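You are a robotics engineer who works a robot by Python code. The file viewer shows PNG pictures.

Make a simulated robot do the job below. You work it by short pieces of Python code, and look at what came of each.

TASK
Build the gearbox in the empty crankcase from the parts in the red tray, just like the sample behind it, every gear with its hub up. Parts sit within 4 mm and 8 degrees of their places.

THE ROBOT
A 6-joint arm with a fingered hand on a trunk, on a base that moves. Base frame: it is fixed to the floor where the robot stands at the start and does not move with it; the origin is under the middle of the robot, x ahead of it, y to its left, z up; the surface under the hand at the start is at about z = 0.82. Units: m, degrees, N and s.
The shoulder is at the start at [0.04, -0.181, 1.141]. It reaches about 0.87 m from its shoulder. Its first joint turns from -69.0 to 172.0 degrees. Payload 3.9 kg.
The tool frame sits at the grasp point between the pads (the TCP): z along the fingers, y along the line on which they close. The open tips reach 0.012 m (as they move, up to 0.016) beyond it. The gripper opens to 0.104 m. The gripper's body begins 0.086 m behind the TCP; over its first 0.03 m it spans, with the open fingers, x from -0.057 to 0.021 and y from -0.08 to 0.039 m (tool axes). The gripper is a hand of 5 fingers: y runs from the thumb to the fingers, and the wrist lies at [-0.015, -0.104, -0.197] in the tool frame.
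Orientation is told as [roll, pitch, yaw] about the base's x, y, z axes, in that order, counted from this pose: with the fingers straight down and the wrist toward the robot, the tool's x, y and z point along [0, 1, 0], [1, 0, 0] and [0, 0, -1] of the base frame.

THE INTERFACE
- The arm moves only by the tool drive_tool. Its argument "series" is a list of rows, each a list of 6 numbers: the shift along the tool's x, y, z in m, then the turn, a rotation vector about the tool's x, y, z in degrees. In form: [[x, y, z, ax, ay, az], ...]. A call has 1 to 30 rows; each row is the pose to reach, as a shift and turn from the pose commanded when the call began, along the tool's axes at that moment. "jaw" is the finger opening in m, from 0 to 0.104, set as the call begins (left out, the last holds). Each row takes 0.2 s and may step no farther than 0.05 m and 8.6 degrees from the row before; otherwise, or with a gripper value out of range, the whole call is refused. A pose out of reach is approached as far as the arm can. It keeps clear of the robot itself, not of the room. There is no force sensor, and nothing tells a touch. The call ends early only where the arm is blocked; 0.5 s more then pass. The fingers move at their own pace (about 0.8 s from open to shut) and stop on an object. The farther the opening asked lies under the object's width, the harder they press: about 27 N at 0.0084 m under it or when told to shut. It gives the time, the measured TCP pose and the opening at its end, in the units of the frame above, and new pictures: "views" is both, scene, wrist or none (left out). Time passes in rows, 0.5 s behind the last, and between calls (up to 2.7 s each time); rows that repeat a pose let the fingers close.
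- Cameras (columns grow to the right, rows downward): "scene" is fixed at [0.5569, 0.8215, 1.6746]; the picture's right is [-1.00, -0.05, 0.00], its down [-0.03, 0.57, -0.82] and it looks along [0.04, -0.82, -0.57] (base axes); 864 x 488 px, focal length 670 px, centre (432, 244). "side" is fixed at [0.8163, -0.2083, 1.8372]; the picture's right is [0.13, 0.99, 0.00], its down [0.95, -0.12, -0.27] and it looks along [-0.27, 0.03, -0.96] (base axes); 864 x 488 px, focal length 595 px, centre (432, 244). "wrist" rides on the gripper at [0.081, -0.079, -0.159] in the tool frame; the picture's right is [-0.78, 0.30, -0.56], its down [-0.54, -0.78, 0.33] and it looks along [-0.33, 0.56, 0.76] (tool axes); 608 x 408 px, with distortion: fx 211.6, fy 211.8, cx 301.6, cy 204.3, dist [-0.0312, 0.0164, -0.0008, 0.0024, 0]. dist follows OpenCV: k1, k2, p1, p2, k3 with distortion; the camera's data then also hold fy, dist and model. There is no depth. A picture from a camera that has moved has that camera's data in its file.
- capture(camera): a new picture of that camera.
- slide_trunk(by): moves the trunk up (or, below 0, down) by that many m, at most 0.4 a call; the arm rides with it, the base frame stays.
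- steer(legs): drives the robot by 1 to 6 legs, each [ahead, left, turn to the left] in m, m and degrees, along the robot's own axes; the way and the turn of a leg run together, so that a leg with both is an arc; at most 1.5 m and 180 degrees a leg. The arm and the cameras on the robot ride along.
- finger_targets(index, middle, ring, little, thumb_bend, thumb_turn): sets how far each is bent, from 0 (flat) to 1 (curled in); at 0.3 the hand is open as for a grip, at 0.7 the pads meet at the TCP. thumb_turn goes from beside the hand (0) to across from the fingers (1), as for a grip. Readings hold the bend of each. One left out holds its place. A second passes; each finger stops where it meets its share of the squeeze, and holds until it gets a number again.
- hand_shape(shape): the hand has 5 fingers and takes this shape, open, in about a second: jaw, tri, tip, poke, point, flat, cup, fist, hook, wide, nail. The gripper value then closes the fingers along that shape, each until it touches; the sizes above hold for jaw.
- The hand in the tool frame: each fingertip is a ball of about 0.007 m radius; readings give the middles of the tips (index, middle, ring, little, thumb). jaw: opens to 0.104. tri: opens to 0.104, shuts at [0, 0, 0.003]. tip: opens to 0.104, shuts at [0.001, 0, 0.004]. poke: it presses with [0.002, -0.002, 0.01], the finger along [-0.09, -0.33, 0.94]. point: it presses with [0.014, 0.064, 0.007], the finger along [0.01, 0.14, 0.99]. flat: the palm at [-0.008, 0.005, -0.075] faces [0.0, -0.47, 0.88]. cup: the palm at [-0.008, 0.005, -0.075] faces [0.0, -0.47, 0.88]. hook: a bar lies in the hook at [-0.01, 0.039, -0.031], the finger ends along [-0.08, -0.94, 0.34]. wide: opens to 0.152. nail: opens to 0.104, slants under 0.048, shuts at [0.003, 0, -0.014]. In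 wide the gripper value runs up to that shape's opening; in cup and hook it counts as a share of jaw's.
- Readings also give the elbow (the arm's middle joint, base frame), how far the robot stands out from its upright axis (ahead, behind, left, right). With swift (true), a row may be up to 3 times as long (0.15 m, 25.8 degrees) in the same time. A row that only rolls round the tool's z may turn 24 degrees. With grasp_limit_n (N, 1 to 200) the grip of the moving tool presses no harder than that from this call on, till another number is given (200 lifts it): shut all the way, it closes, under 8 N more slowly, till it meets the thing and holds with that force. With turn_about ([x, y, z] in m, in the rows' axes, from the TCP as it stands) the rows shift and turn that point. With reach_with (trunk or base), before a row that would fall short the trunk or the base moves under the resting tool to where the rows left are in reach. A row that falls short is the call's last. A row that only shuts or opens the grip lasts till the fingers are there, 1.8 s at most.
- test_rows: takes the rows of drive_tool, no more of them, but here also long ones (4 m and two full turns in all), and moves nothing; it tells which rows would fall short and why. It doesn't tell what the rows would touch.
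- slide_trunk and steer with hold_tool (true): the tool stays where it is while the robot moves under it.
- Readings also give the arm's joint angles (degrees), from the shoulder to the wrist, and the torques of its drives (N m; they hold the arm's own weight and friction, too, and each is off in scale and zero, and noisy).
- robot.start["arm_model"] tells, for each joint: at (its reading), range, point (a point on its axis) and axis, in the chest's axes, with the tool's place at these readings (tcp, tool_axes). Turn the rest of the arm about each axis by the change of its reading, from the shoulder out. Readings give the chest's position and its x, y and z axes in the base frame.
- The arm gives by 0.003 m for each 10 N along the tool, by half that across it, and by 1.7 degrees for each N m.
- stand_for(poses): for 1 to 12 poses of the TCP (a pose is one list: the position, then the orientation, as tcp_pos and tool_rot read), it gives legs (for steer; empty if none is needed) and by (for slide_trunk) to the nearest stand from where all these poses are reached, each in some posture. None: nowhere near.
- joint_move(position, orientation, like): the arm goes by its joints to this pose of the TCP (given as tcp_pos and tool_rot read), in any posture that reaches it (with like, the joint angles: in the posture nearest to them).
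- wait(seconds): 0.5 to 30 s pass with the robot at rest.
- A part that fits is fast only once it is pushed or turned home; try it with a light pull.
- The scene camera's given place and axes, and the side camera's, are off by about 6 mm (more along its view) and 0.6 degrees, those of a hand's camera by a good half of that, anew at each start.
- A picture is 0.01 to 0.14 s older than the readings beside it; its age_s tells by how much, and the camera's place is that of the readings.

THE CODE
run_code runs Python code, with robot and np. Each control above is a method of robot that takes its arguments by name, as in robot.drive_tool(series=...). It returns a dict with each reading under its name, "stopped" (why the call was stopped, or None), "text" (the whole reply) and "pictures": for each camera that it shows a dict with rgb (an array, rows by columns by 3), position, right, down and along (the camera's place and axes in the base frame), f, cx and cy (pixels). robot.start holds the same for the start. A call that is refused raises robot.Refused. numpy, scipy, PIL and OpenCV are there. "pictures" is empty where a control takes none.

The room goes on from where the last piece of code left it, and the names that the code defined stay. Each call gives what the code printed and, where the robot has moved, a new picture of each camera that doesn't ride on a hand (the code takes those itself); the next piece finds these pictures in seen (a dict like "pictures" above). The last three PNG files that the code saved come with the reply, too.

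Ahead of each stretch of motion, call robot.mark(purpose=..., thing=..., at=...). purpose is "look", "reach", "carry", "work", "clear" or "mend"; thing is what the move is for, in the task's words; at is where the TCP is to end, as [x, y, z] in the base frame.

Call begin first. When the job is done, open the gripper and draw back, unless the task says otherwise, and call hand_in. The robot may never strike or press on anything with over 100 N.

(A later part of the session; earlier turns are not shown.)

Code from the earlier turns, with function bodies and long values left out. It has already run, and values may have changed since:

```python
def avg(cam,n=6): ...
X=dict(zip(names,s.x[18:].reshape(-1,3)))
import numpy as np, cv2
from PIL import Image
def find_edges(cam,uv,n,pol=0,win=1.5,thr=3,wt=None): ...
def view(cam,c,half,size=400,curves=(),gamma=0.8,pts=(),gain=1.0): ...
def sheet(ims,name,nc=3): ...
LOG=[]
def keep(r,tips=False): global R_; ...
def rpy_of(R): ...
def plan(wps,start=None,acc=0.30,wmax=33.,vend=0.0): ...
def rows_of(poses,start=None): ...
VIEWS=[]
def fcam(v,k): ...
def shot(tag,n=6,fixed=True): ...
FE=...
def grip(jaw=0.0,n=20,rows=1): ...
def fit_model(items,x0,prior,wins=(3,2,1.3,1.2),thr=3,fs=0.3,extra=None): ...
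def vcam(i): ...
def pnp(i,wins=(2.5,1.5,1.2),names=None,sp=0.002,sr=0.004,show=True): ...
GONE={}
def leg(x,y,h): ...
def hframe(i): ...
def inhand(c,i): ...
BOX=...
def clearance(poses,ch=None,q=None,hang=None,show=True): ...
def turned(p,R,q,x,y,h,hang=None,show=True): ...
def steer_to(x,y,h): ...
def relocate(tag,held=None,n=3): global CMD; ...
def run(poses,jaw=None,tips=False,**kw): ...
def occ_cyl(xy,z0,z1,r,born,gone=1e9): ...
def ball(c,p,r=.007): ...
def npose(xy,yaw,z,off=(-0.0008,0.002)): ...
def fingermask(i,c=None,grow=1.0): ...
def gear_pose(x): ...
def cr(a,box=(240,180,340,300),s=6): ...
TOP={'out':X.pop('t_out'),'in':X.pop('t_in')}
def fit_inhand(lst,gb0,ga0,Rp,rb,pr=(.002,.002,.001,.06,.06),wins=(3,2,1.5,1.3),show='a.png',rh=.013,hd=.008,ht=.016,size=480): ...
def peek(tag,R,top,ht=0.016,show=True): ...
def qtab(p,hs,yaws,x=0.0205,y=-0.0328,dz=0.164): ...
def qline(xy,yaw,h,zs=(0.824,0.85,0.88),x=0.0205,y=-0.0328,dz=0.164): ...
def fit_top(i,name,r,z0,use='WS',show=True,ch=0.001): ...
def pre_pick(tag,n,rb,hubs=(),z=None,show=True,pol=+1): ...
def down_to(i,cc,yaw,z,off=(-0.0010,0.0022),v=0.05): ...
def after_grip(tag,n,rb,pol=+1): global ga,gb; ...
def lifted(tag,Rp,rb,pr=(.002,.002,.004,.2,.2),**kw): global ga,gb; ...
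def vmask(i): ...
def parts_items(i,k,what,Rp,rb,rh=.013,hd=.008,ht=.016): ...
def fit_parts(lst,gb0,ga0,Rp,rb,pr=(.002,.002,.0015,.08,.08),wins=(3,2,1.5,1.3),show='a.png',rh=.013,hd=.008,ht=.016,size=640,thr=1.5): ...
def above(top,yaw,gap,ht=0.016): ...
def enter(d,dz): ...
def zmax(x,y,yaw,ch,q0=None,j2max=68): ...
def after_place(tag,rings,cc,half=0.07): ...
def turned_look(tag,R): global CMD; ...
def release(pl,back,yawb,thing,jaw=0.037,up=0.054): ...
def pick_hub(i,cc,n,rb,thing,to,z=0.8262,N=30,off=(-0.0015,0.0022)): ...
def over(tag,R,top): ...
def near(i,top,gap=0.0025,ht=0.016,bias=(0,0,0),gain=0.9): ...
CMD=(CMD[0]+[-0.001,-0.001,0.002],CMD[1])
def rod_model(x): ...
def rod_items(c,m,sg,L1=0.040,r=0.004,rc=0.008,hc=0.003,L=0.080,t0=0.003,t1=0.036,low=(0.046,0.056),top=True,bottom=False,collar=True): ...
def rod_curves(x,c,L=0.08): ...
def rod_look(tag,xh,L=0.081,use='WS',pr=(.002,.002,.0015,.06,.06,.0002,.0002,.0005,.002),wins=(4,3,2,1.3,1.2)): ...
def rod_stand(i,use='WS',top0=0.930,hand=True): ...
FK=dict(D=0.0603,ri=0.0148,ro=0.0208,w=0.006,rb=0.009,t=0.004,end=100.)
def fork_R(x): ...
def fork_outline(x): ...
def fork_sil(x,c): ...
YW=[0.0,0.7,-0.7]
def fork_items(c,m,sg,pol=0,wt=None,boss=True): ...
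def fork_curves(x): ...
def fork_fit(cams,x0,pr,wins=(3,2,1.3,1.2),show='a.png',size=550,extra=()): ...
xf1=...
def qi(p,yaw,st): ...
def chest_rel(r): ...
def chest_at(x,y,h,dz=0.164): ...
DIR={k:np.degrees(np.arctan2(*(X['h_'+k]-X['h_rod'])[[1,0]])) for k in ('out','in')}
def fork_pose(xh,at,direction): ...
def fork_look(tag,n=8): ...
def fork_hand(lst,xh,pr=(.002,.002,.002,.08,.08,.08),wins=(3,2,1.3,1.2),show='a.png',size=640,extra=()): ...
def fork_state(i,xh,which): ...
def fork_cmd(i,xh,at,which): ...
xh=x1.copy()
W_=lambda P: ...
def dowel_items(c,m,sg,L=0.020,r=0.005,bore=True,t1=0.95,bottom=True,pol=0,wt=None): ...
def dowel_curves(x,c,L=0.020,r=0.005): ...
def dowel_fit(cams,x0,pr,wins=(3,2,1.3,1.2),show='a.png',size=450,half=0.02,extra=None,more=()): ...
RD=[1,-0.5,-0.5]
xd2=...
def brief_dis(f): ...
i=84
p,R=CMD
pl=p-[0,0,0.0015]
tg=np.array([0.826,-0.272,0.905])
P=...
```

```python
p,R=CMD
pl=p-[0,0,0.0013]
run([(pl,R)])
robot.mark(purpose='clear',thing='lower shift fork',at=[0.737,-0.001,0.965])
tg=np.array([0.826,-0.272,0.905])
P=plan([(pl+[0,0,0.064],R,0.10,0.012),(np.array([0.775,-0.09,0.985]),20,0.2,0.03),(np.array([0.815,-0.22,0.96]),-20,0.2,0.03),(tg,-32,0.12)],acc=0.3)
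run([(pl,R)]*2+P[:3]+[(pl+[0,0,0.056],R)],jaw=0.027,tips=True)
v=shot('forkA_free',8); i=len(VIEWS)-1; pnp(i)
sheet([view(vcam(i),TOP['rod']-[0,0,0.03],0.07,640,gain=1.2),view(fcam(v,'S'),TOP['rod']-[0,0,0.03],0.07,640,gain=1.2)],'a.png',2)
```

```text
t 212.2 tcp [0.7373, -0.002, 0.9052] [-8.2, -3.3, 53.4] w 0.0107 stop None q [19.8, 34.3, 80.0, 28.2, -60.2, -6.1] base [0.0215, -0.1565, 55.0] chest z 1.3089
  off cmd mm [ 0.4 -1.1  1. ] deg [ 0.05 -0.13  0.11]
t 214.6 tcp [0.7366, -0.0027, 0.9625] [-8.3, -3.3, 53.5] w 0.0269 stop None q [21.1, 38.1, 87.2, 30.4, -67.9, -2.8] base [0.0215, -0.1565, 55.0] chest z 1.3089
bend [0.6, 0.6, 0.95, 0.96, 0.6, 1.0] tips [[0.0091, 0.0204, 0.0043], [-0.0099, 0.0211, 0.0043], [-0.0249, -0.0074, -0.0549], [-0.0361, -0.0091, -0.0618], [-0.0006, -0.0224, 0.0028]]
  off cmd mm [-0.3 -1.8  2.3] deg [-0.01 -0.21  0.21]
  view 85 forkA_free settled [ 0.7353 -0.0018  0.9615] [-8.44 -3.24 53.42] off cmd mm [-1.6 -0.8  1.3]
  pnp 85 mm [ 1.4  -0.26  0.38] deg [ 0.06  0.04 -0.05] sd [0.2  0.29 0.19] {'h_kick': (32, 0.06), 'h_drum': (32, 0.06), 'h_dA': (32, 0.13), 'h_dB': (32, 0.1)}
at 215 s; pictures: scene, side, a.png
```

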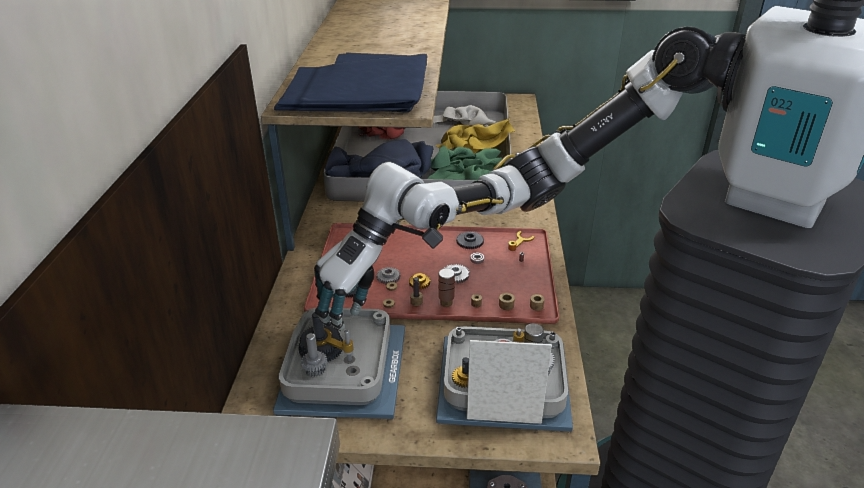

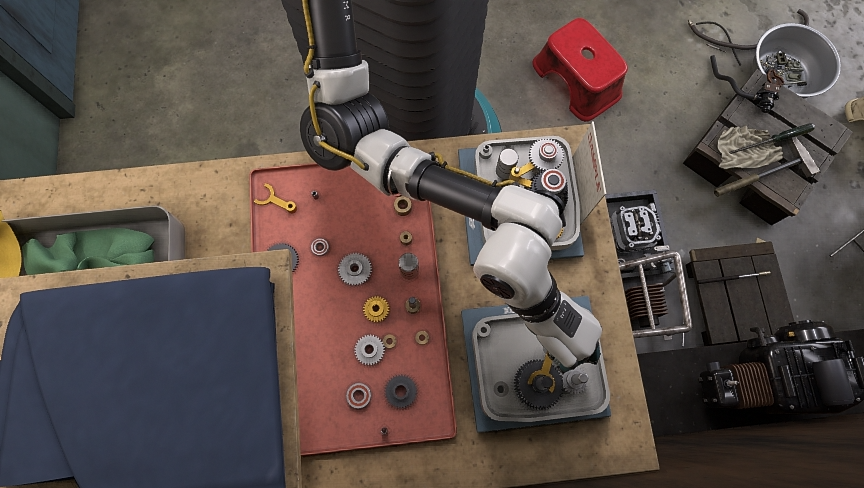

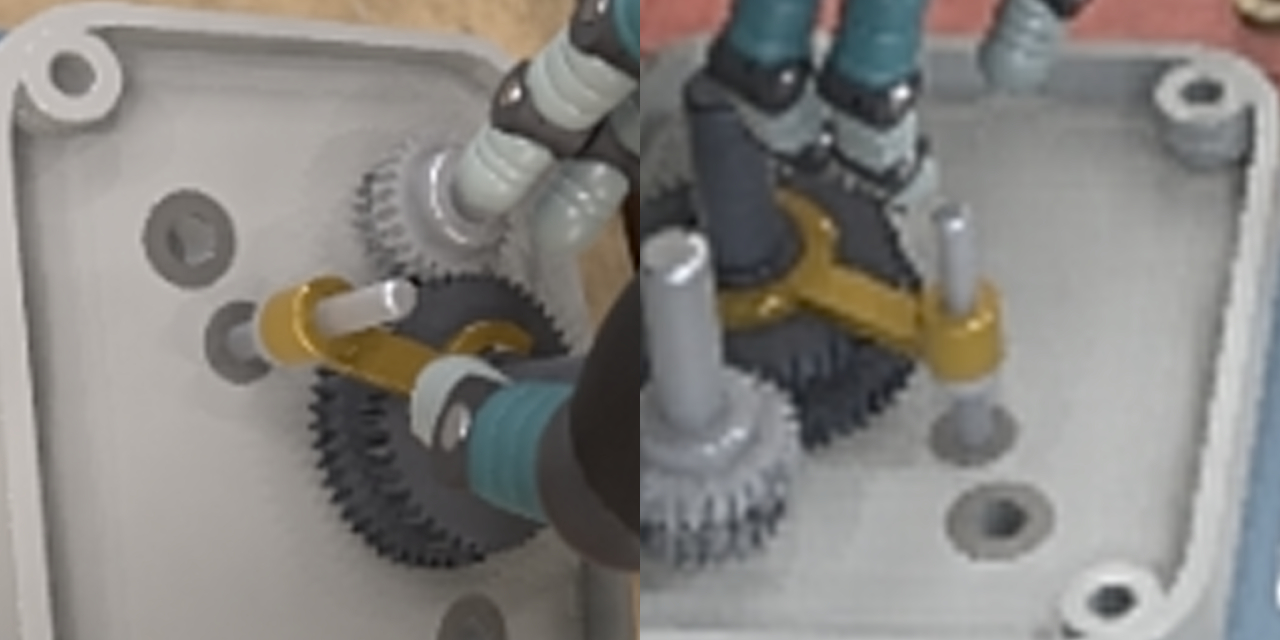

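```python
brief_dis(fork_fit); brief_dis(dowel_items)
print(xf1, xh, FK)
robot.mark(purpose='reach',thing='far dowel',at=[0.8295,-0.2771,0.8407])
tg=np.array([0.826,-0.274,0.885])
P=plan([(np.array([0.768,-0.085,0.98]),20,0.2,0.03),(np.array([0.813,-0.22,0.955]),-20,0.2,0.03),(tg,-32,0.12)],acc=0.3)
clearance(P)
run(P)
keep(robot.hand_shape(shape='tip'),True)
v=shot('pre_dw2',8); i=len(VIEWS)-1; pnp(i)
Image.fromarray(v['W']['fl'].clip(0,255).astype(np.uint8)).resize((1216,816),Image.BICUBIC).save('b.png')
```

```text
## fork_fit (cams, x0, pr, wins=(3, 2, 1.3, 1.2), show='a.png', size=550, extra=())
blist:0 =>it; blist:0 =>ns; cams get_iter for_iter unpack_sequence =>c, m; =>sg, pol; =>wt, it; fork_items + NULL c, m sg, pol wt C5 += =>it, ns; .append len + NULL it C1 C1 ; jump_backward end_for ; fit_model + NULL it, x0 pr, wins 2.0 ('wins', 'thr') C5 unpack_sequence =>x, sd; =>st; =>E; print + NULL '  boss top' np .round x None 3 binary_slice 4 C2 'tilt' np .round np .degrees x 3 5 binary_slice C1 2 C2 'dir' round + NULL np .degrees x 5 [] C1 2 C2 'shape mm' np .round x 6 None binary_slice 1000 * 2 C2 'sd' np .round sd None 3 binary_slice 1000 * 2 C2 np .round np .degrees sd 3 6 binary_slice C1 2 C2 np .round sd 6 None binary_slice 1000 * 2 C2 C12 ; show to_bool pop_jump_if_false sheet + NULL zip + NULL cams 0 blist:1 ns + ns C3 get_iter c a b swap blist:0 swap get_iter for_iter unpack_sequence =>c; =>a; =>b; view + NULL c 0 [] x None 3 binary_slice fork_R + NULL x C1 blist:0 (0.028, 0, -0.01) list_extend @ + 0.05 size fork_curves + NULL x C1 list + NULL extra C1 + 1.3 np .vstack E a b binary_slice C1 ('gain', 'pts') C7 list_append jump_backward end_for ; swap =>b; =>a; =>c; show min + NULL 3 len + NULL cams C1 C2 C3 ; x return_value swap ; swap =>b; =>a; =>c; reraise
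## dowel_items (c, m, sg, L=0.02, r=0.005, bore=True, t1=0.95, bottom=True, pol=0, wt=None)
make_cell make_cell make_cell make_cell make_cell <code object <lambda> at 0x7f757426c630, file "cod make_function =>T; <code object <lambda> at 0x7f757426c430, file "cod make_function =>A; blist:0 =>it; it .append c, m A L T r t1 btuple:5 <code object <lambda> at 0x7f7574234030, file "cod make_function set_function_attribute pol, wt sg btuple:6 C1 ; it .append c, m A T r btuple:3 <code object <lambda> at 0x7f7574585200, file "cod make_function set_function_attribute pol, wt sg btuple:6 C1 ; bottom to_bool pop_jump_if_false it .append c, m A L T r btuple:4 <code object <lambda> at 0x7f7574234170, file "cod make_function set_function_attribute pol, wt sg btuple:6 C1 ; bore to_bool pop_jump_if_false it .append c, m A T btuple:2 <code object <lambda> at 0x7f75744116b0, file "cod make_function set_function_attribute 1 None sg btuple:6 C1 ; it return_value
[ 0.431  -0.4018  0.8387  0.0011  0.0006 -2.1577  0.0016 -0.0005 -0.0004 -0.0009 -0.0003 -0.0005] [ 0.0027  0.0015  0.001   0.0545 -0.1451 -1.3781  0.001  -0.     -0.      0.      0.     -0.    ] {'D': 0.0603, 'ri': 0.0145, 'ro': 0.0202, 'w': 0.0057, 'rb': 0.0087, 't': 0.004, 'end': 100.0}
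rows 17 err 0.0 qmin [ 12.  39.  56.  11. -75.  -0.] qmax [ 21.  53.  87.  30. -67.  71.] qend [ 16.  48.  56.  11. -68.  71.] near {}
t 218.5 tcp [0.8255, -0.2745, 0.8856] [0.2, -0.2, -31.9] w 0.0269 stop None q [15.0, 48.9, 58.6, 11.7, -68.7, 72.5] base [0.0215, -0.1565, 55.0] chest z 1.3092
  off cmd mm [-0.5 -0.5  0.6] deg [ 0.06 -0.28  0.1 ]
t 219.4 tcp [0.8258, -0.2739, 0.8845] [0.2, -0.1, -31.9] w 0.0916 stop None q [15.1, 48.8, 58.6, 11.7, -68.8, 72.5] base [0.0215, -0.1565, 55.0] chest z 1.3092
bend [0.31, 0.91, 0.95, 0.96, 0.34, 0.98] tips [[0.0012, 0.0579, 0.0028], [-0.009, -0.0035, -0.044], [-0.0249, -0.0074, -0.0549], [-0.0361, -0.0091, -0.0618], [0.0006, -0.0589, 0.0031]]
  view 86 pre_dw2 settled [ 0.8269 -0.2724  0.8853] [  0.25   0.01 -31.98] off cmd mm [0.9 1.6 0.3]
  pnp 86 mm [-1.48 -0.94 -1.17] deg [-0.02 -0.04 -0.23] sd [0.2  0.29 0.74] {'d4': (20, 0.26), 's3b': (32, 0.08)}
at 220 s; pictures: scene, side, b.png
```

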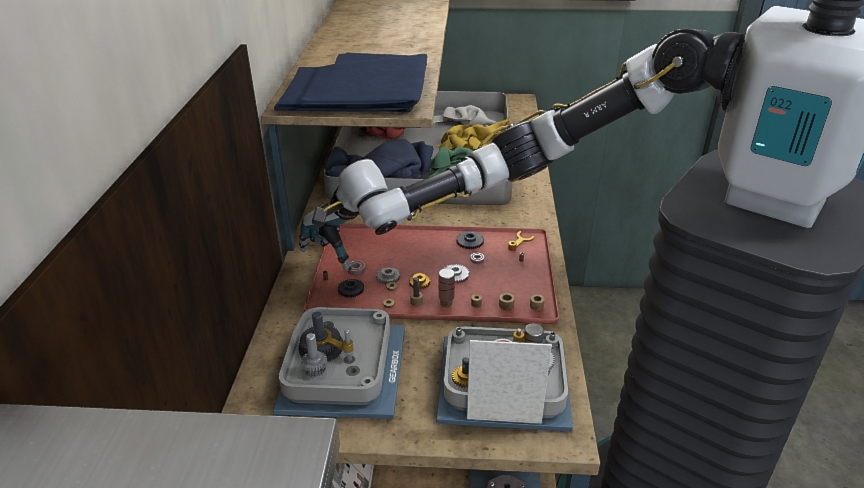

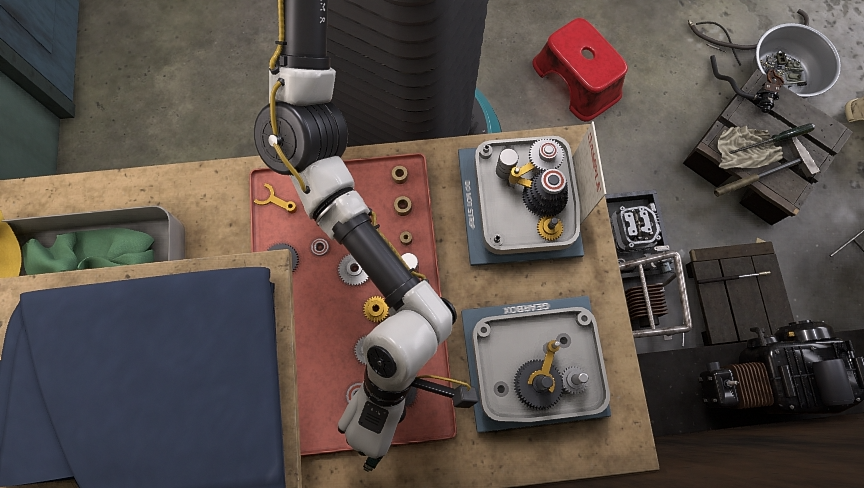

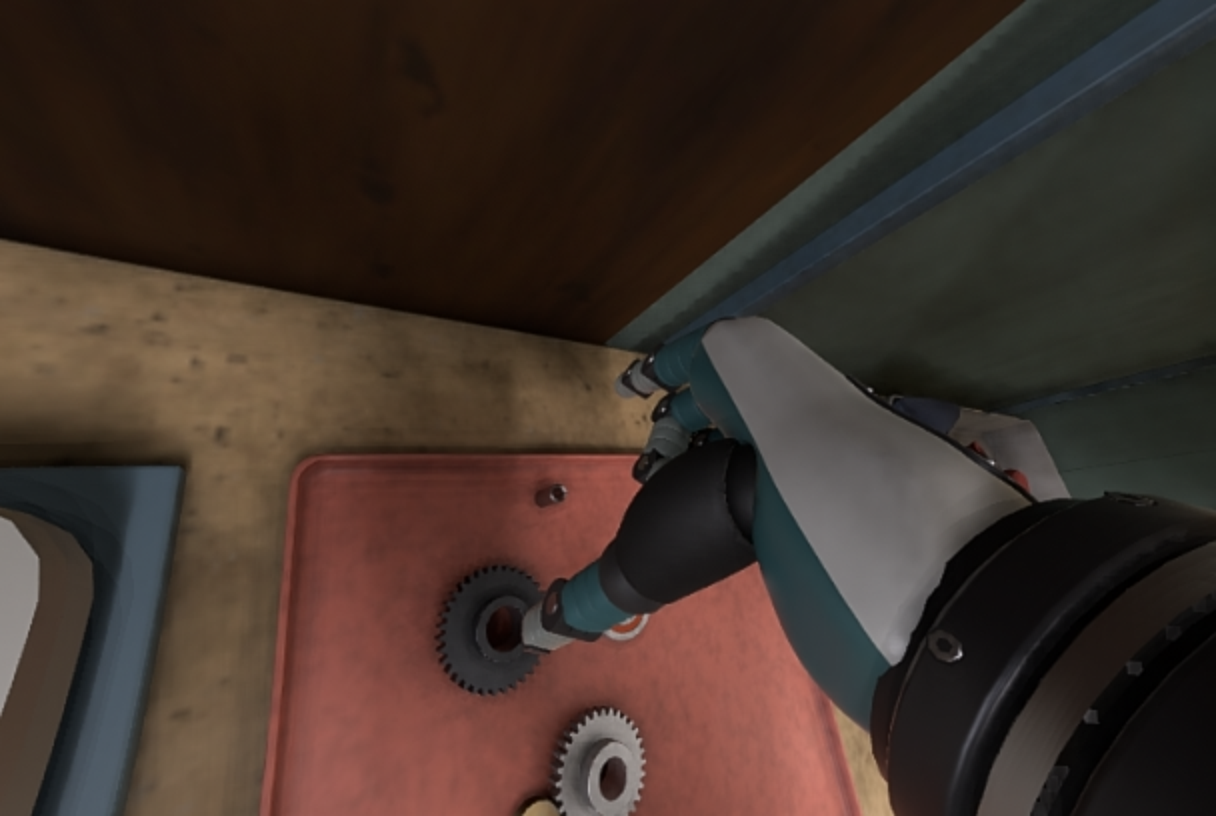

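```python
brief_dis(dowel_fit); brief_dis(fit_model); brief_dis(pnp); brief_dis(find_edges)
print(X.keys())
```

```text
## dowel_fit (cams, x0, pr, wins=(3, 2, 1.3, 1.2), show='a.png', size=450, half=0.02, extra=None, more=())
blist:0 =>it; blist:0 =>ns; cams get_iter for_iter unpack_sequence =>c, m; =>sg, kw; it dowel_items + NULL c, m sg btuple:3 bmap:0 kw dict_merge call_function_ex += =>it, ns; .append len + NULL it C1 C1 ; jump_backward end_for ; fit_model + NULL it, x0 pr, wins 2.0 extra ('wins', 'thr', 'extra') C6 unpack_sequence =>x; =>sd; =>st; =>E; print + NULL '  top' np .round x None 3 binary_slice 4 C2 'tilt' np .round np .degrees x 3 5 binary_slice C1 2 C2 'dr,dL,db' np .round x 5 None binary_slice 1000 * 2 C2 'sd' np .round sd None 3 binary_slice 1000 * 2 C2 np .round np .degrees sd 3 5 binary_slice C1 2 C2 np .round sd 5 None binary_slice 1000 * 2 C2 C10 ; show to_bool pop_jump_if_false sheet + NULL zip + NULL cams 0 blist:1 ns + ns C3 get_iter c a b swap blist:0 swap get_iter for_iter unpack_sequence =>c; =>a; =>b; view + NULL c 0 [] x None 3 binary_slice blist:0 (0, 0, 0.01) list_extend - half, size dowel_curves + NULL x, c 0 [] C2 list + NULL more C1 + 1.3 np .vstack E a b binary_slice C1 ('gain', 'pts') C7 list_append jump_backward end_for ; swap =>b; =>a; =>c; show min + NULL 4 len + NULL cams C1 C2 C3 ; x return_value swap ; swap =>b; =>a; =>c; reraise
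## fit_model (items, x0, prior, wins=(3, 2, 1.3, 1.2), thr=3, fs=0.3, extra=None)
make_cell make_cell make_cell make_cell make_cell make_cell make_cell np .array x0 float C2 =>x0; x0 .copy C0 =>x; np .array prior float C2 =>prior; wins get_iter extended_arg for_iter =>w; blist:0 =>D; items get_iter extended_arg for_iter unpack_sequence =>cam, m; =>fun, pol; =>wt, sg; fun x, cam C2 unpack_sequence =>P; =>T; =>O; cam .proj P C1 =>uv; cam .proj P 0.0001 T * + C1 uv - =>tg; unit + NULL np .stack tg None None bslice:2 1 btuple:2 [] tg None None bslice:2 0 btuple:2 [] unary_negative blist:2 -1 C2 C1 =>n; n np .sign cam .proj P 0.0001 O * + C1 uv - n * .sum 1 C1 1e-12 + C1 None None bslice:2 None btuple:2 [] *= =>n; find_edges + NULL cam uv n pol, w thr, wt C7 unpack_sequence =>e; =>ok; =>st; m pop_jump_if_none np .clip e .astype int C1 0 m .shape 1 [] 1 - m .shape 0 [] 1 - blist:2 C3 =>i; ok m i None None bslice:2 1 btuple:2 [] i None None bslice:2 0 btuple:2 [] btuple:2 [] 0 compare_op== &= =>ok; D .append e n ok btuple:3 C1 ; extended_arg jump_backward end_for ; D items btuple:2 <code object per at 0x7f757597fbb0, file "<string> make_function set_function_attribute =>per; extra fs items per prior x0 btuple:6 <code object f at 0x55acce159000, file "<string>", make_function set_function_attribute =>f; least_squares + NULL f x np .minimum prior 0.01 C2 ('x_scale',) C3 =>s; s .x =>x; extended_arg jump_backward end_for ; np .sqrt np .diag np .linalg .inv s .jac .T s .jac @ C1 C1 C1 =>sd; x sd per x C1 get_iter r swap blist:0 swap get_iter for_iter =>r; len + NULL r C1 len + NULL r C1 to_bool pop_jump_if_false round + NULL float + NULL np .sqrt np .mean r 2 ** C1 C1 C1 2 C2 jump_forward None btuple:2 list_append jump_backward end_for ; swap =>r; D get_iter e n ok swap blist:0 swap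 get_iter for_iter unpack_sequence =>e; =>n; =>ok; e ok [] list_append jump_backward end_for ; swap =>ok; =>n; =>e; btuple:4 return_value swap ; swap =>r; reraise swap ; swap =>ok; =>n; =>e; reraise
## pnp (i, wins=(2.5, 1.5, 1.2), names=None, sp=0.002, sr=0.004, show=True)
make_cell make_cell make_cell make_cell make_cell VIEWS i [] =>v; vmask + NULL i C1 =>m; np .array v .get 'd' np .zeros 6 C1 C2 C1 =>d; wins get_iter for_iter =>w; gather + NULL wcam + NULL v None d C3 names to_bool pop_jump_if_true ; feats_of + NULL i C1 m w C4 =>G; G sp sr v w btuple:5 <code object f at 0x55acce254580, file "<string>", make_function set_function_attribute =>f; least_squares + NULL f, d 0.001 ('x_scale',) C3 =>s, s; .x =>d; jump_backward end_for ; d v 'd' =>; wcam + NULL v None d C3 =>c; np .sqrt np .diag np .linalg .inv s .jac .T s .jac @ C1 C1 C1 =>sd; show to_bool pop_jump_if_false print + NULL '  pnp' i 'mm' np .round d None 3 binary_slice 1000 * 2 C2 'deg' np .round np .degrees d 3 None binary_slice C1 2 C2 'sd' np .round sd None 3 binary_slice 1000 * 2 C2 G get_iter n k e J swap bmap:0 swap get_iter for_iter unpack_sequence =>n, k; =>e, J; n len + NULL e C1 round + NULL float + NULL np .median np .abs fast_res + NULL c, e X n [] FE n [] k [] 0 [] J C5 C1 C1 C1 2 C2 btuple:2 map_add jump_backward end_for ; swap =>J; =>e; =>k; =>n; C9 ; c return_value swap ; swap =>J; =>e; =>k; =>n; reraise
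## find_edges (cam, uv, n, pol=0, win=1.5, thr=3, wt=None)
np .arange win unary_negative 1 - win 1.001 + 0.125 C3 =>t; samp + NULL cam .img uv None None bslice:2 None None None bslice:2 btuple:3 [] t None None None bslice:2 None btuple:3 [] n None None bslice:2 None None None bslice:2 btuple:3 [] * + C2 =>S; ndi .gaussian_filter1d S 3.0 1 1 'nearest' ('axis', 'order', 'mode') C5 8 * =>G; wt pop_jump_if_none G np .array wt float C2 @ pol to_bool pop_jump_if_false pol jump_forward 1 * =>g; jump_forward pol to_bool pop_jump_if_false G .mean -1 C1 pol * =>g; jump_forward np .sqrt G 2 ** .mean -1 C1 C1 =>g; blist:0 =>out; blist:0 =>ok; blist:0 =>st; cam .img .shape None 2 binary_slice unpack_sequence =>H, Wd; range + NULL len + NULL uv C1 C1 get_iter extended_arg for_iter =>i; g i [] =>gi; 8 np .argmax gi 8 -8 binary_slice C1 + =>j; 8 j swap compare_op< to_bool pop_jump_if_false ; len + NULL t C1 9 - compare_op< jump_forward swap ; to_bool pop_jump_if_false ; gi j [] thr compare_op> to_bool pop_jump_if_false ; 2 uv i 0 btuple:2 [] swap compare_op< to_bool pop_jump_if_false ; Wd 2 - compare_op< jump_forward swap ; to_bool pop_jump_if_false ; 2 uv i 1 btuple:2 [] swap compare_op< to_bool pop_jump_if_false ; H 2 - compare_op< jump_forward swap ; =>good; 0 =>d; good to_bool pop_jump_if_false gi j 1 - [] 2 gi j [] * - gi j 1 + [] + =>den; den 0 compare_opbool(<) pop_jump_if_false 0.5 gi j 1 - [] gi j 1 + [] - * den / jump_forward 0 =>d; out .append uv i [] t j [] d 0.125 * + n i [] * + C1 ; ok .append good C1 ; st .append gi j [] C1 ; extended_arg jump_backward end_for ; np .array out C1 np .array ok C1 np .array st C1 btuple:3 return_value
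dict_keys(['in_top', 'out_top', 'rod_top', 'drum_top', 'kick_top', 'd2', 's4', 's2', 's3', 'gold', 'd4', 'bS', 'bL', 'ringA', 'ringB', 's1', 'h_kick', 'h_out', 'h_in', 'h_rod', 'h_drum', 'h_dA', 'h_dB', 'm_drum', 'm_rod', 'm_kick', 'm_dA', 'm_dB', 'd1', 'd3', 'dw2', 'dw1', 'fk2', 'fk1', 'm_out', 'm_in', 's3b'])
at 220 s; pictures: none, as the robot has not moved
```

```python
i=86; v=VIEWS[i]; v['S']=avg('scene',10)
x=dowel_fit([(vcam(i),fingermask(i),0.3,dict(pol=1,wt=RD,bottom=False,t1=0.7)),(fcam(v,'S'),None,0.4,dict(pol=1,wt=RD,bore=False,bottom=False,t1=0.7))],xd2,[0.002,0.002,0.0005,0.003,0.003,0.0002,0.0005,0.0003],size=600)
pt,RH=hframe(i); print(pt, RH.T@(x[:3]-pt)*1000)
x=dowel_fit([(vcam(i),fingermask(i),0.3,dict(pol=1,wt=RD,bottom=False,t1=0.7))],xd2,[0.002,0.002,0.0003,0.003,0.003,0.0002,0.0005,0.0003],size=600,show=None)
print(FE.keys()); print({k:FE[k] for k in ('bL','d4','ringA','dw2') if k in FE})
```

```text
top [ 0.8295 -0.2779  0.842 ] tilt [-0.04  0.02] dr,dL,db [-0.24 -0.9   0.23] sd [0.1  0.28 0.44] [0.17 0.17] [0.07 0.5  0.12]
[ 0.8254 -0.2733  0.8841] [  5.8244  -1.9547 -42.1372]
  top [ 0.8294 -0.2778  0.8422] tilt [-0.05  0.02] dr,dL,db [-0.15 -0.9   0.22] sd [0.09 0.21 0.3 ] [0.17 0.17] [0.07 0.5  0.12]
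dict_keys(['h_kick', 'h_out', 'h_in', 'h_rod', 'h_drum', 'h_dA', 'h_dB', 'd1', 'd2', 'd3', 'd4', 's1', 's2', 's3', 's4', 'gold', 'ringA', 'ringB', 'fk1', 'm_out', 'bL', 'fk2', 's3b'])
{'bL': [(np.float64(0.0163021730952464), -1, None, [1, -0.5, -0.5]), (np.float64(0.011436505068411549), 1, None, [1, -0.5, -0.5])], 'd4': [(np.float64(0.008952857686985125), 1, None, None)], 'ringA': [(np.float64(0.005166415328005628), 1, None, None)]}
at 220 s; pictures: a.png
```

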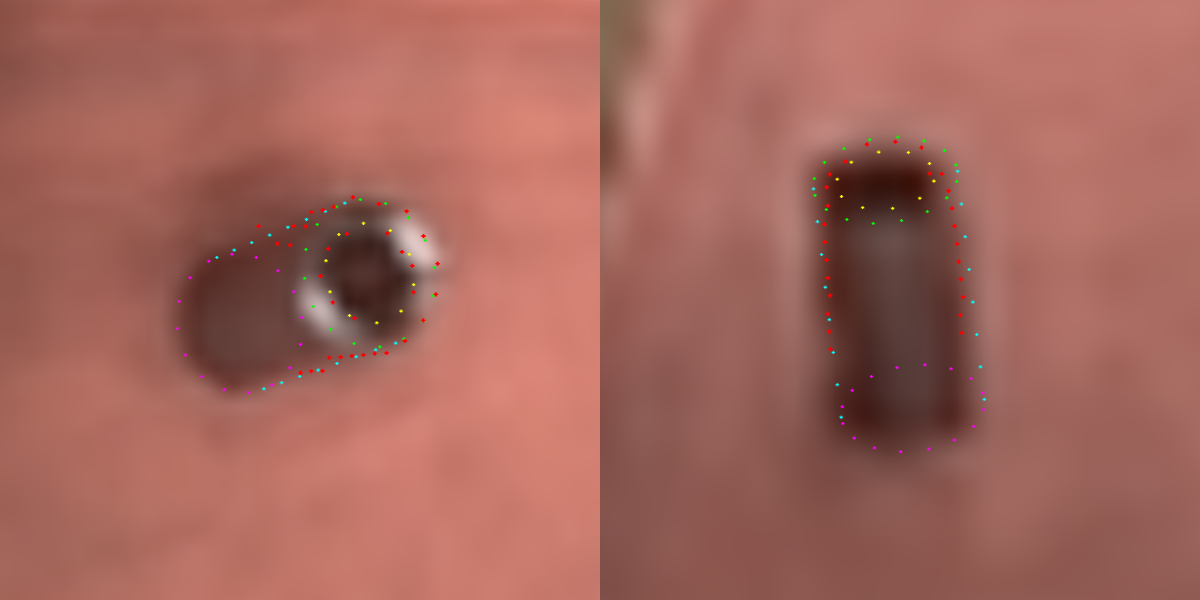

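```python
for r in LOG:
    w=r.get('grip_width')
    if r.get('bend') and r['bend'][1]>0.85 and r['bend'][0]<0.8: 
        print(round(r['time'],1) if 'time' in r else '', w, r['fingertips'][0], r['fingertips'][4])
yaw=-32
cc=np.array([0.8295,-0.2778,0.8422])
P=down_to(86,cc,yaw,0.8412,off=(-0.0004,0.0007),v=0.04)
for pp,RR in P: print(np.round(pp,4))
```

```text
0.0908 [-0.0001, 0.0589, 0.0015] [-0.0007, -0.0584, 0.0006]
 0.0395 [0.0024, 0.0247, -0.015] [0.0007, -0.0263, -0.0156]
 0.0368 [0.0021, 0.0257, -0.0138] [0.0007, -0.0263, -0.0156]
 0.0265 [0.0018, 0.0185, -0.0137] [0.0026, -0.0219, -0.0151]
 0.0198 [0.0033, 0.0168, -0.0123] [0.0033, -0.0201, -0.0138]
 0.0191 [0.0022, 0.0157, -0.0128] [0.0033, -0.0201, -0.0138]
 0.0168 [0.0022, 0.0157, -0.0128] [0.0031, -0.0187, -0.0125]
 0.016 [0.0025, 0.0166, -0.0126] [0.002, -0.019, -0.0131]
 0.0159 [0.0025, 0.0166, -0.0126] [0.002, -0.019, -0.0131]
 0.0159 [0.0025, 0.0166, -0.0126] [0.002, -0.019, -0.0131]
 0.0159 [0.0025, 0.0166, -0.0126] [0.002, -0.019, -0.0131]
 0.0159 [0.0025, 0.0166, -0.0126] [0.002, -0.019, -0.0131]
 0.0159 [0.0025, 0.0166, -0.0126] [0.002, -0.019, -0.0131]
 0.0159 [0.0025, 0.0166, -0.0126] [0.002, -0.019, -0.0131]
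 0.0432 [0.0017, 0.0295, -0.0143] [0.0018, -0.028, -0.0144]
 0.0432 [0.0017, 0.0295, -0.0143] [0.0018, -0.028, -0.0144]
 0.0432 [0.0017, 0.0295, -0.0143] [0.0018, -0.028, -0.0144]
 0.0432 [0.0017, 0.0295, -0.0143] [0.0018, -0.028, -0.0144]
 0.0204 [0.0023, 0.0155, -0.012] [0.0034, -0.0243, -0.0131]
 0.0193 [0.0023, 0.0155, -0.012] [0.002, -0.024, -0.013]
 0.0192 [0.0023, 0.0155, -0.012] [0.0013, -0.0244, -0.0133]
 0.0192 [0.0023, 0.0155, -0.012] [0.0013, -0.0244, -0.0133]
 0.0192 [0.0023, 0.0155, -0.012] [0.0013, -0.0244, -0.0133]
 0.0192 [0.0023, 0.0155, -0.012] [0.0013, -0.0244, -0.0133]
 0.0191 [0.0033, 0.0174, -0.0111] [-0.0009, -0.0235, -0.0131]
 0.0369 [0.0024, 0.0267, -0.0133] [0.0023, -0.0277, -0.0148]
 0.0369 [0.0024, 0.0267, -0.0133] [0.0023, -0.0277, -0.0148]
 0.0369 [0.0024, 0.0267, -0.0133] [0.0023, -0.0277, -0.0148]
 0.037 [0.0018, 0.0258, -0.0135] [0.0023, -0.0277, -0.0148]
 0.0292 [0.0032, 0.0184, -0.0145] [0.0021, -0.0256, -0.0145]
 0.0168 [0.003, 0.0156, -0.0126] [0.0038, -0.0208, -0.0133]
 0.0157 [0.0027, 0.0152, -0.0124] [0.0006, -0.0196, -0.0132]
 0.0157 [0.0027, 0.0152, -0.0124] [0.0006, -0.0196, -0.0132]
 0.0155 [0.0028, 0.0153, -0.0118] [0.0006, -0.0196, -0.0132]
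 0.0154 [0.0028, 0.0153, -0.0118] [0.0006, -0.0196, -0.0132]
 0.0154 [0.0028, 0.0153, -0.0118] [0.0006, -0.0196, -0.0132]
 0.0372 [0.0019, 0.0256, -0.0141] [0.0006, -0.0275, -0.0152]
 0.0372 [0.0019, 0.0256, -0.0141] [0.0006, -0.0275, -0.0152]
 0.0372 [0.0019, 0.0256, -0.0141] [0.0006, -0.0275, -0.0152]
 0.0192 [0.0028, 0.0162, -0.0133] [0.0025, -0.0201, -0.0141]
 0.0185 [0.0028, 0.0162, -0.0133] [0.0024, -0.0195, -0.0142]
 0.018 [0.0028, 0.0162, -0.0133] [0.0024, -0.0195, -0.0142]
 0.018 [0.0028, 0.0162, -0.0133] [0.0024, -0.0195, -0.0142]
 0.018 [0.0028, 0.0162, -0.0133] [0.0024, -0.0195, -0.0142]
 0.018 [0.0028, 0.0162, -0.0133] [0.0024, -0.0195, -0.0142]
 0.0375 [0.0022, 0.0257, -0.0142] [0.0013, -0.0258, -0.0149]
 0.092 [-0.0004, 0.0576, 0.0029] [0.0003, -0.0582, 0.0015]
 0.0262 [0.0005, 0.0189, 0.0042] [-0.0004, -0.0206, 0.0029]
 0.0262 [0.0005, 0.0189, 0.0042] [-0.0004, -0.0206, 0.0029]
 0.0 [0.0024, 0.0051, 0.0027] [0.0012, -0.0036, 0.0019]
 0.0166 [0.0005, 0.0166, 0.0044] [-0.0009, -0.0166, 0.0032]
 0.0019 [0.0012, 0.0073, 0.0042] [-0.0015, -0.0103, 0.0028]
 0.0 [0.0014, 0.0085, 0.0036] [-0.0001, -0.0088, 0.0042]
 0.0012 [0.001, 0.009, 0.0041] [0.0009, -0.0101, 0.0025]
 0.0001 [0.001, 0.009, 0.0041] [0.0001, -0.0087, 0.0041]
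 0.0001 [0.001, 0.009, 0.0041] [0.0001, -0.0087, 0.0041]
 0.0001 [0.001, 0.009, 0.0041] [0.0001, -0.0087, 0.0041]
 0.0279 [0.001, 0.0217, 0.0045] [0.0003, -0.0221, 0.0034]
 0.0279 [0.001, 0.0217, 0.0045] [0.0003, -0.0221, 0.0034]
 0.0916 [0.0012, 0.0579, 0.0028] [0.0006, -0.0589, 0.0031]
[ 0.8272 -0.2756  0.8807]
[ 0.829  -0.2779  0.8743]
[ 0.83   -0.2793  0.8675]
[ 0.83   -0.2793  0.8605]
[ 0.83   -0.2793  0.8535]
[ 0.83   -0.2793  0.8465]
[ 0.83   -0.2793  0.8421]
at 220 s; pictures: none, as the robot has not moved
```

```python
run(P,jaw=0.018,tips=True,grasp_limit_n=5)
v=shot('at_dw2',10); i=len(VIEWS)-1; pnp(i); v['S']=avg('scene',10)
pt,RH=hframe(i); print('real',pt,'cmd',CMD[0],'in hand',RH.T@(cc-pt)*1000)
x=dowel_fit([(vcam(i),fingermask(i),0.3,dict(pol=1,wt=RD,bottom=False,t1=0.7))],np.r_[cc,xd2[3:]],[0.002,0.002,0.0005,0.003,0.003,0.0002,0.0005,0.0003],size=600,half=0.03,show=None)
print('in hand',RH.T@(x[:3]-pt)*1000)
c=vcam(i); tp=v['tips'][[0,4]]@c.tcp[1].T+pt
cs=fcam(v,'S')
sheet([view(k,x[:3]-[0,0,0.008],0.03,640,dowel_curves(x,k)+[ball(k,t) for t in tp],gain=1.3) for k in (c,cs)],'a.png',2)
```

```text
t 222.1 tcp [0.8314, -0.2793, 0.843] [0.2, -0.1, -31.9] w 0.0179 stop None q [20.8, 44.4, 45.3, 6.6, -59.6, 70.2] base [0.0215, -0.1565, 55.0] chest z 1.3092
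bend [0.64, 0.93, 0.95, 0.96, 0.63, 1.0] tips [[0.0016, 0.0152, 0.0044], [-0.0084, -0.0036, -0.047], [-0.0249, -0.0074, -0.0549], [-0.0365, -0.0076, -0.0624], [-0.0001, -0.0165, 0.003]]
  off cmd mm [ 1.4 -0.   0.9] deg [ 0.12 -0.19  0.1 ]
  view 87 at_dw2 settled [ 0.8311 -0.2788  0.8416] [  0.16   0.07 -32.04] off cmd mm [ 1.1  0.4 -0.4]
  pnp 87 mm [-0.71 -0.69 -1.75] deg [-0.14 -0.03 -0.07] sd [0.16 0.31 0.58] {'d4': (31, 0.27), 'bL': (10, 0.96)}
real [ 0.8304 -0.2795  0.8399] cmd [ 0.83   -0.2793  0.8421] in hand [-1.7     0.9691  2.2988]
  top [ 0.8291 -0.2779  0.8422] tilt [-0.04  0.02] dr,dL,db [-0.22 -0.9   0.5 ] sd [0.11 0.35 0.49] [0.17 0.17] [0.08 0.5  0.1 ]
in hand [-2.0087  0.7075  2.2672]
at 222 s; pictures: scene, side, a.png
```

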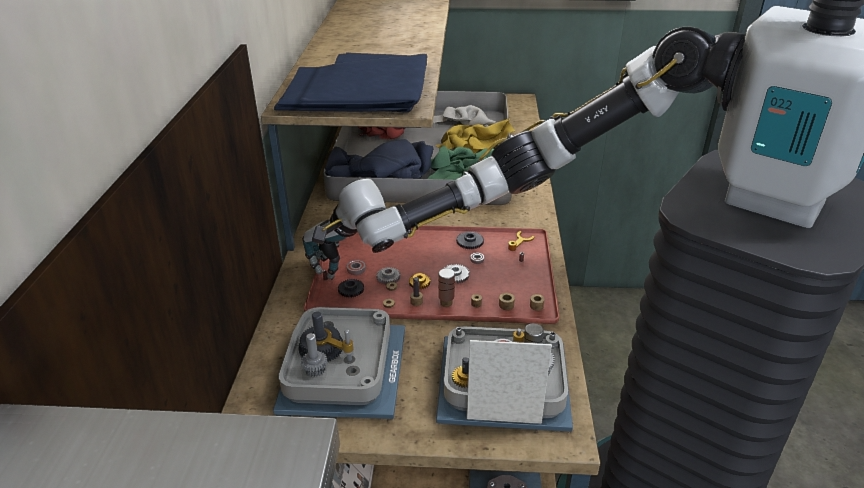

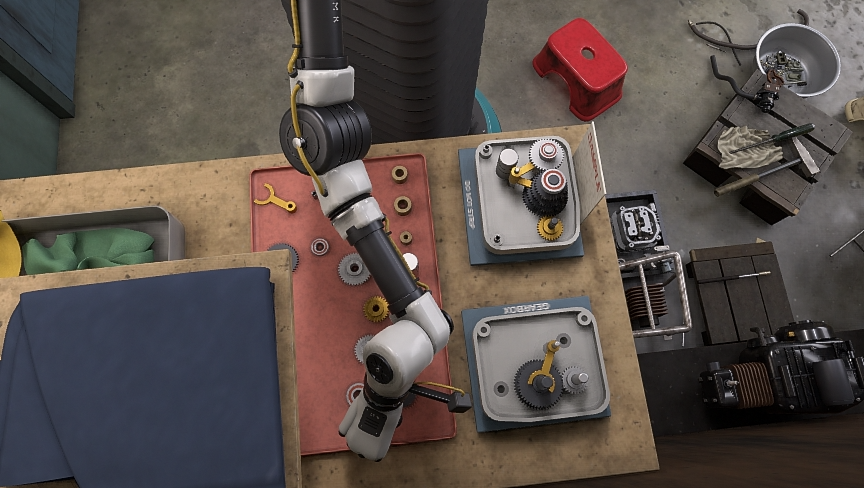

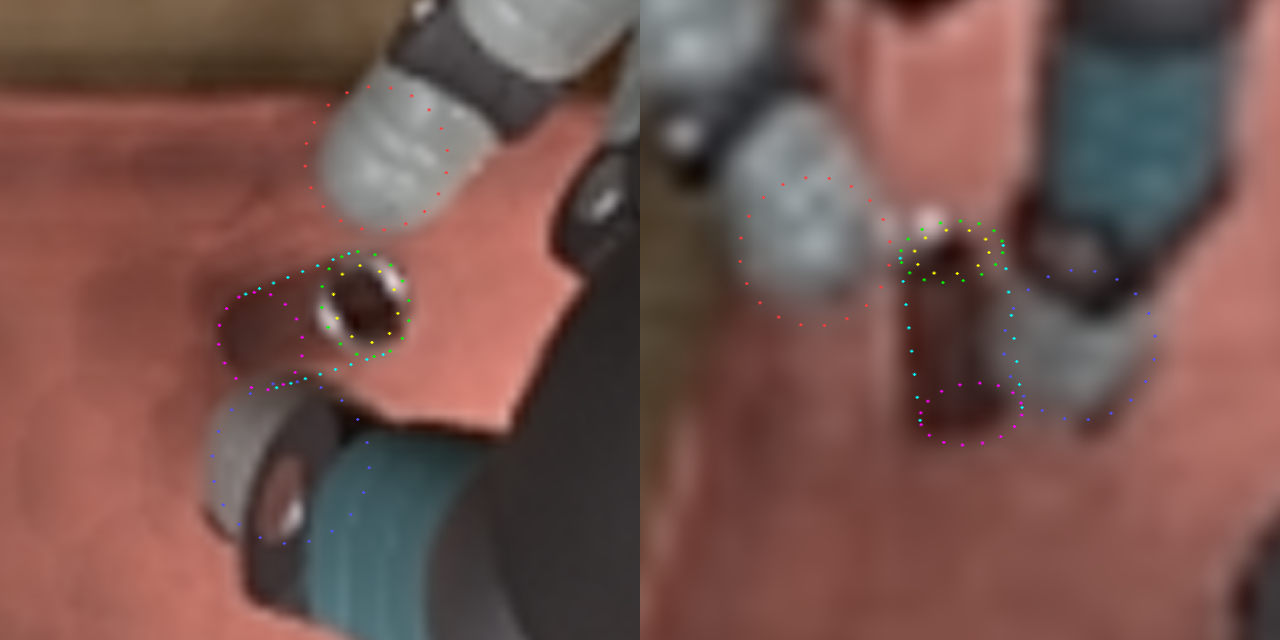

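```python
p,R=CMD
d=RH@np.array([-0.0011,-0.0002,0])
run([(p+d,R)])
grip(0.0,5,3)
v=shot('grip_dw2',10); i=len(VIEWS)-1; GONE['dw2']=i; pnp(i); v['S']=avg('scene',10)
pt,RH=hframe(i); print('real',pt,'cmd',CMD[0],'in hand',RH.T@(cc-pt)*1000)
x=dowel_fit([(vcam(i),fingermask(i),0.3,dict(pol=1,wt=RD,bottom=True,t1=0.95))],np.r_[cc,xd2[3:]],[0.002,0.002,0.0005,0.05,0.05,0.0002,0.0005,0.0003],size=600,half=0.03,show=None)
print('in hand',RH.T@(x[:3]-pt)*1000)
c=vcam(i); tp=v['tips'][[0,4]]@c.tcp[1].T+pt
cs=fcam(v,'S')
sheet([view(k,x[:3]-[0,0,0.008],0.03,640,dowel_curves(x,k)+[ball(k,t) for t in tp],gain=1.3) for k in (c,cs)],'a.png',2)
```

```text
t 222.7 tcp [0.8303, -0.2788, 0.8438] [0.2, -0.1, -31.9] w 0.0168 stop None q [20.5, 44.5, 45.8, 6.8, -59.9, 70.3] base [0.0215, -0.1565, 55.0] chest z 1.3092
  off cmd mm [1.3 0.1 1.7] deg [ 0.12 -0.19  0.1 ]
t 224.3 tcp [0.8295, -0.2791, 0.8431] [0.2, -0.1, -31.9] w 0.0039 stop None q [20.0, 44.6, 46.3, 7.0, -60.0, 70.6] base [0.0215, -0.1565, 55.0] chest z 1.3092
bend [0.69, 0.98, 1.0, 1.0, 0.68, 1.0] tips [[0.001, 0.0072, 0.0044], [-0.009, -0.0025, -0.0556], [-0.0245, -0.007, -0.0624], [-0.0358, -0.0061, -0.0674], [0.0004, -0.0087, 0.0015]]
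  view 88 grip_dw2 settled [ 0.8307 -0.2794  0.8418] [  0.09   0.09 -31.93] off cmd mm [ 1.7 -0.6 -0.2]
  pnp 88 mm [-1.19 -0.53 -1.6 ] deg [-0.14 -0.02 -0.14] sd [0.17 0.31 0.58] {'d4': (31, 0.38), 'bL': (10, 0.93)}
real [ 0.8295 -0.28    0.8402] cmd [ 0.829  -0.2789  0.8421] in hand [-1.1468  1.8397  1.9759]
  top [ 0.8296 -0.2793  0.8423] tilt [-0.3   0.72] dr,dL,db [-0.06 -0.95  0.41] sd [0.8  0.89 0.5 ] [2.54 2.64] [0.2 0.5 0.3]
in hand [-0.2851  0.6573  2.0289]
at 224 s; pictures: scene, side, a.png
```

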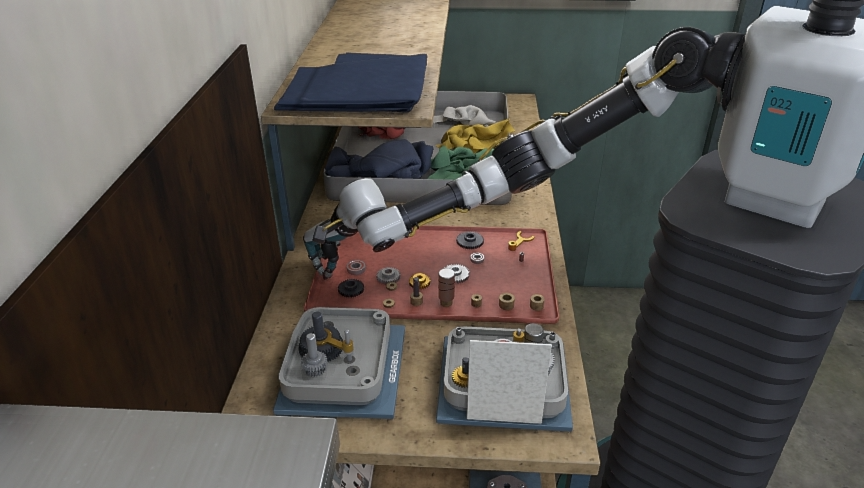

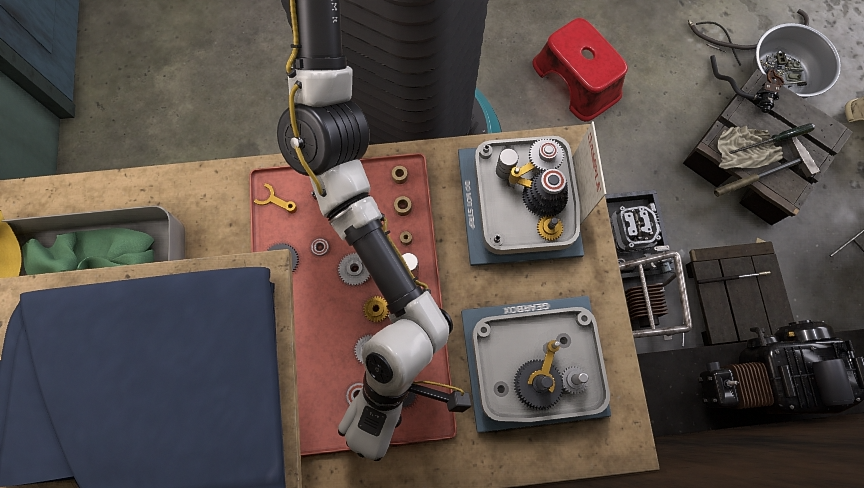

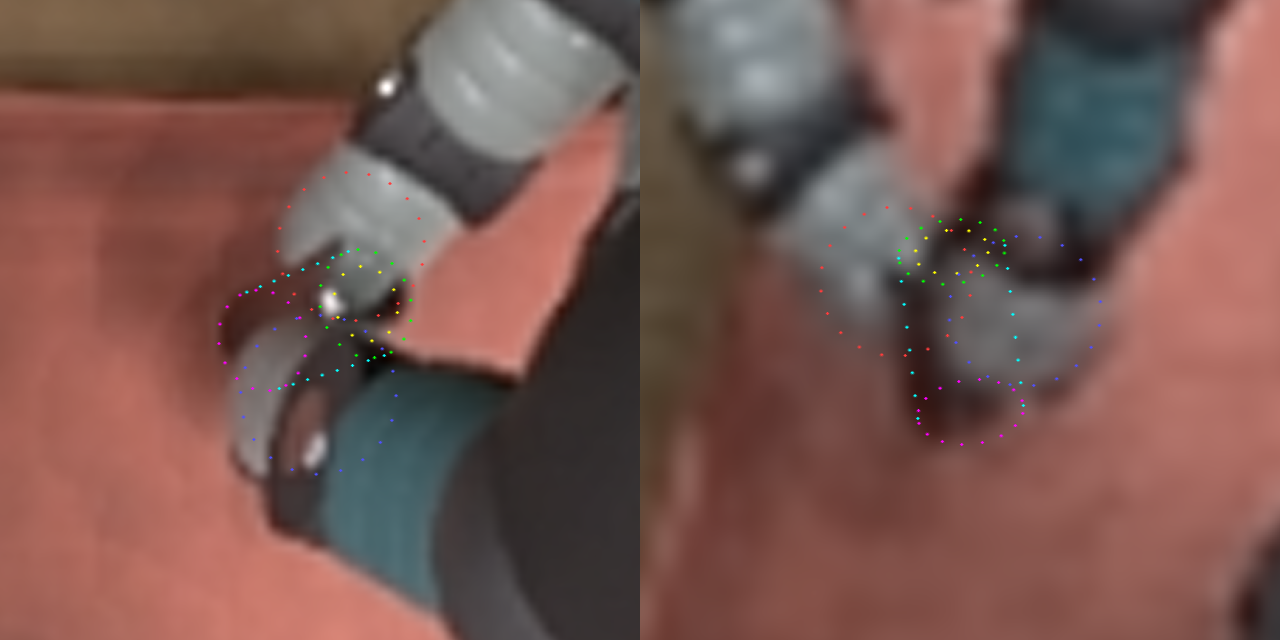

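```python
robot.mark(purpose='carry',thing='far dowel',at=[0.6956,-0.0995,0.891])
p,R=CMD
run([(p+[0,0,dz],R) for dz in (0.003,0.008,0.015,0.023,0.030)],tips=True)
v=shot('lift_dw2',10); i=len(VIEWS)-1; pnp(i); v['S']=avg('scene',10)
pt,RH=hframe(i); print('real',pt,'cmd',CMD[0])
top=pt+RH@np.array([-0.0003,0.0007,0.002])
x=np.r_[top,0,0,xd2[5:]]
c=vcam(i); tp=v['tips'][[0,4]]@c.tcp[1].T+pt
cs=fcam(v,'S')
sheet([view(k,x[:3]-[0,0,0.008],0.03,640,dowel_curves(x,k),gain=1.3) for k in (c,cs)],'a.png',2)
A=VIEWS[i-1]['W']; B=v['W']
Image.fromarray(np.clip(np.hstack([cr(A),cr(B)]),0,255).astype(np.uint8)).save('b.png')
```

```text
t 225.7 tcp [0.8309, -0.2802, 0.8744] [0.2, -0.1, -31.9] w 0.0039 stop None q [16.8, 47.9, 54.2, 10.6, -65.7, 71.2] base [0.0215, -0.1565, 55.0] chest z 1.3092
bend [0.69, 0.99, 1.0, 1.0, 0.68, 1.0] tips [[0.001, 0.0072, 0.0044], [-0.0087, -0.0014, -0.0569], [-0.0249, -0.0062, -0.0629], [-0.0371, -0.0055, -0.0686], [0.0004, -0.0087, 0.0015]]
  off cmd mm [ 1.9 -1.3  2.3] deg [ 0.12 -0.19  0.1 ]
  view 89 lift_dw2 settled [ 0.8296 -0.281   0.8728] [  0.1    0.03 -31.96] off cmd mm [ 0.6 -2.2  0.7]
  pnp 89 mm [ 0.31  0.86 -2.07] deg [-0.11 -0.03 -0.11] sd [0.21 0.27 0.65] {'d4': (32, 0.35), 'bL': (15, 0.79)}
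real [ 0.8299 -0.2802  0.8707] cmd [ 0.829  -0.2789  0.8721]
at 226 s; pictures: scene, side, a.png, b.png
```

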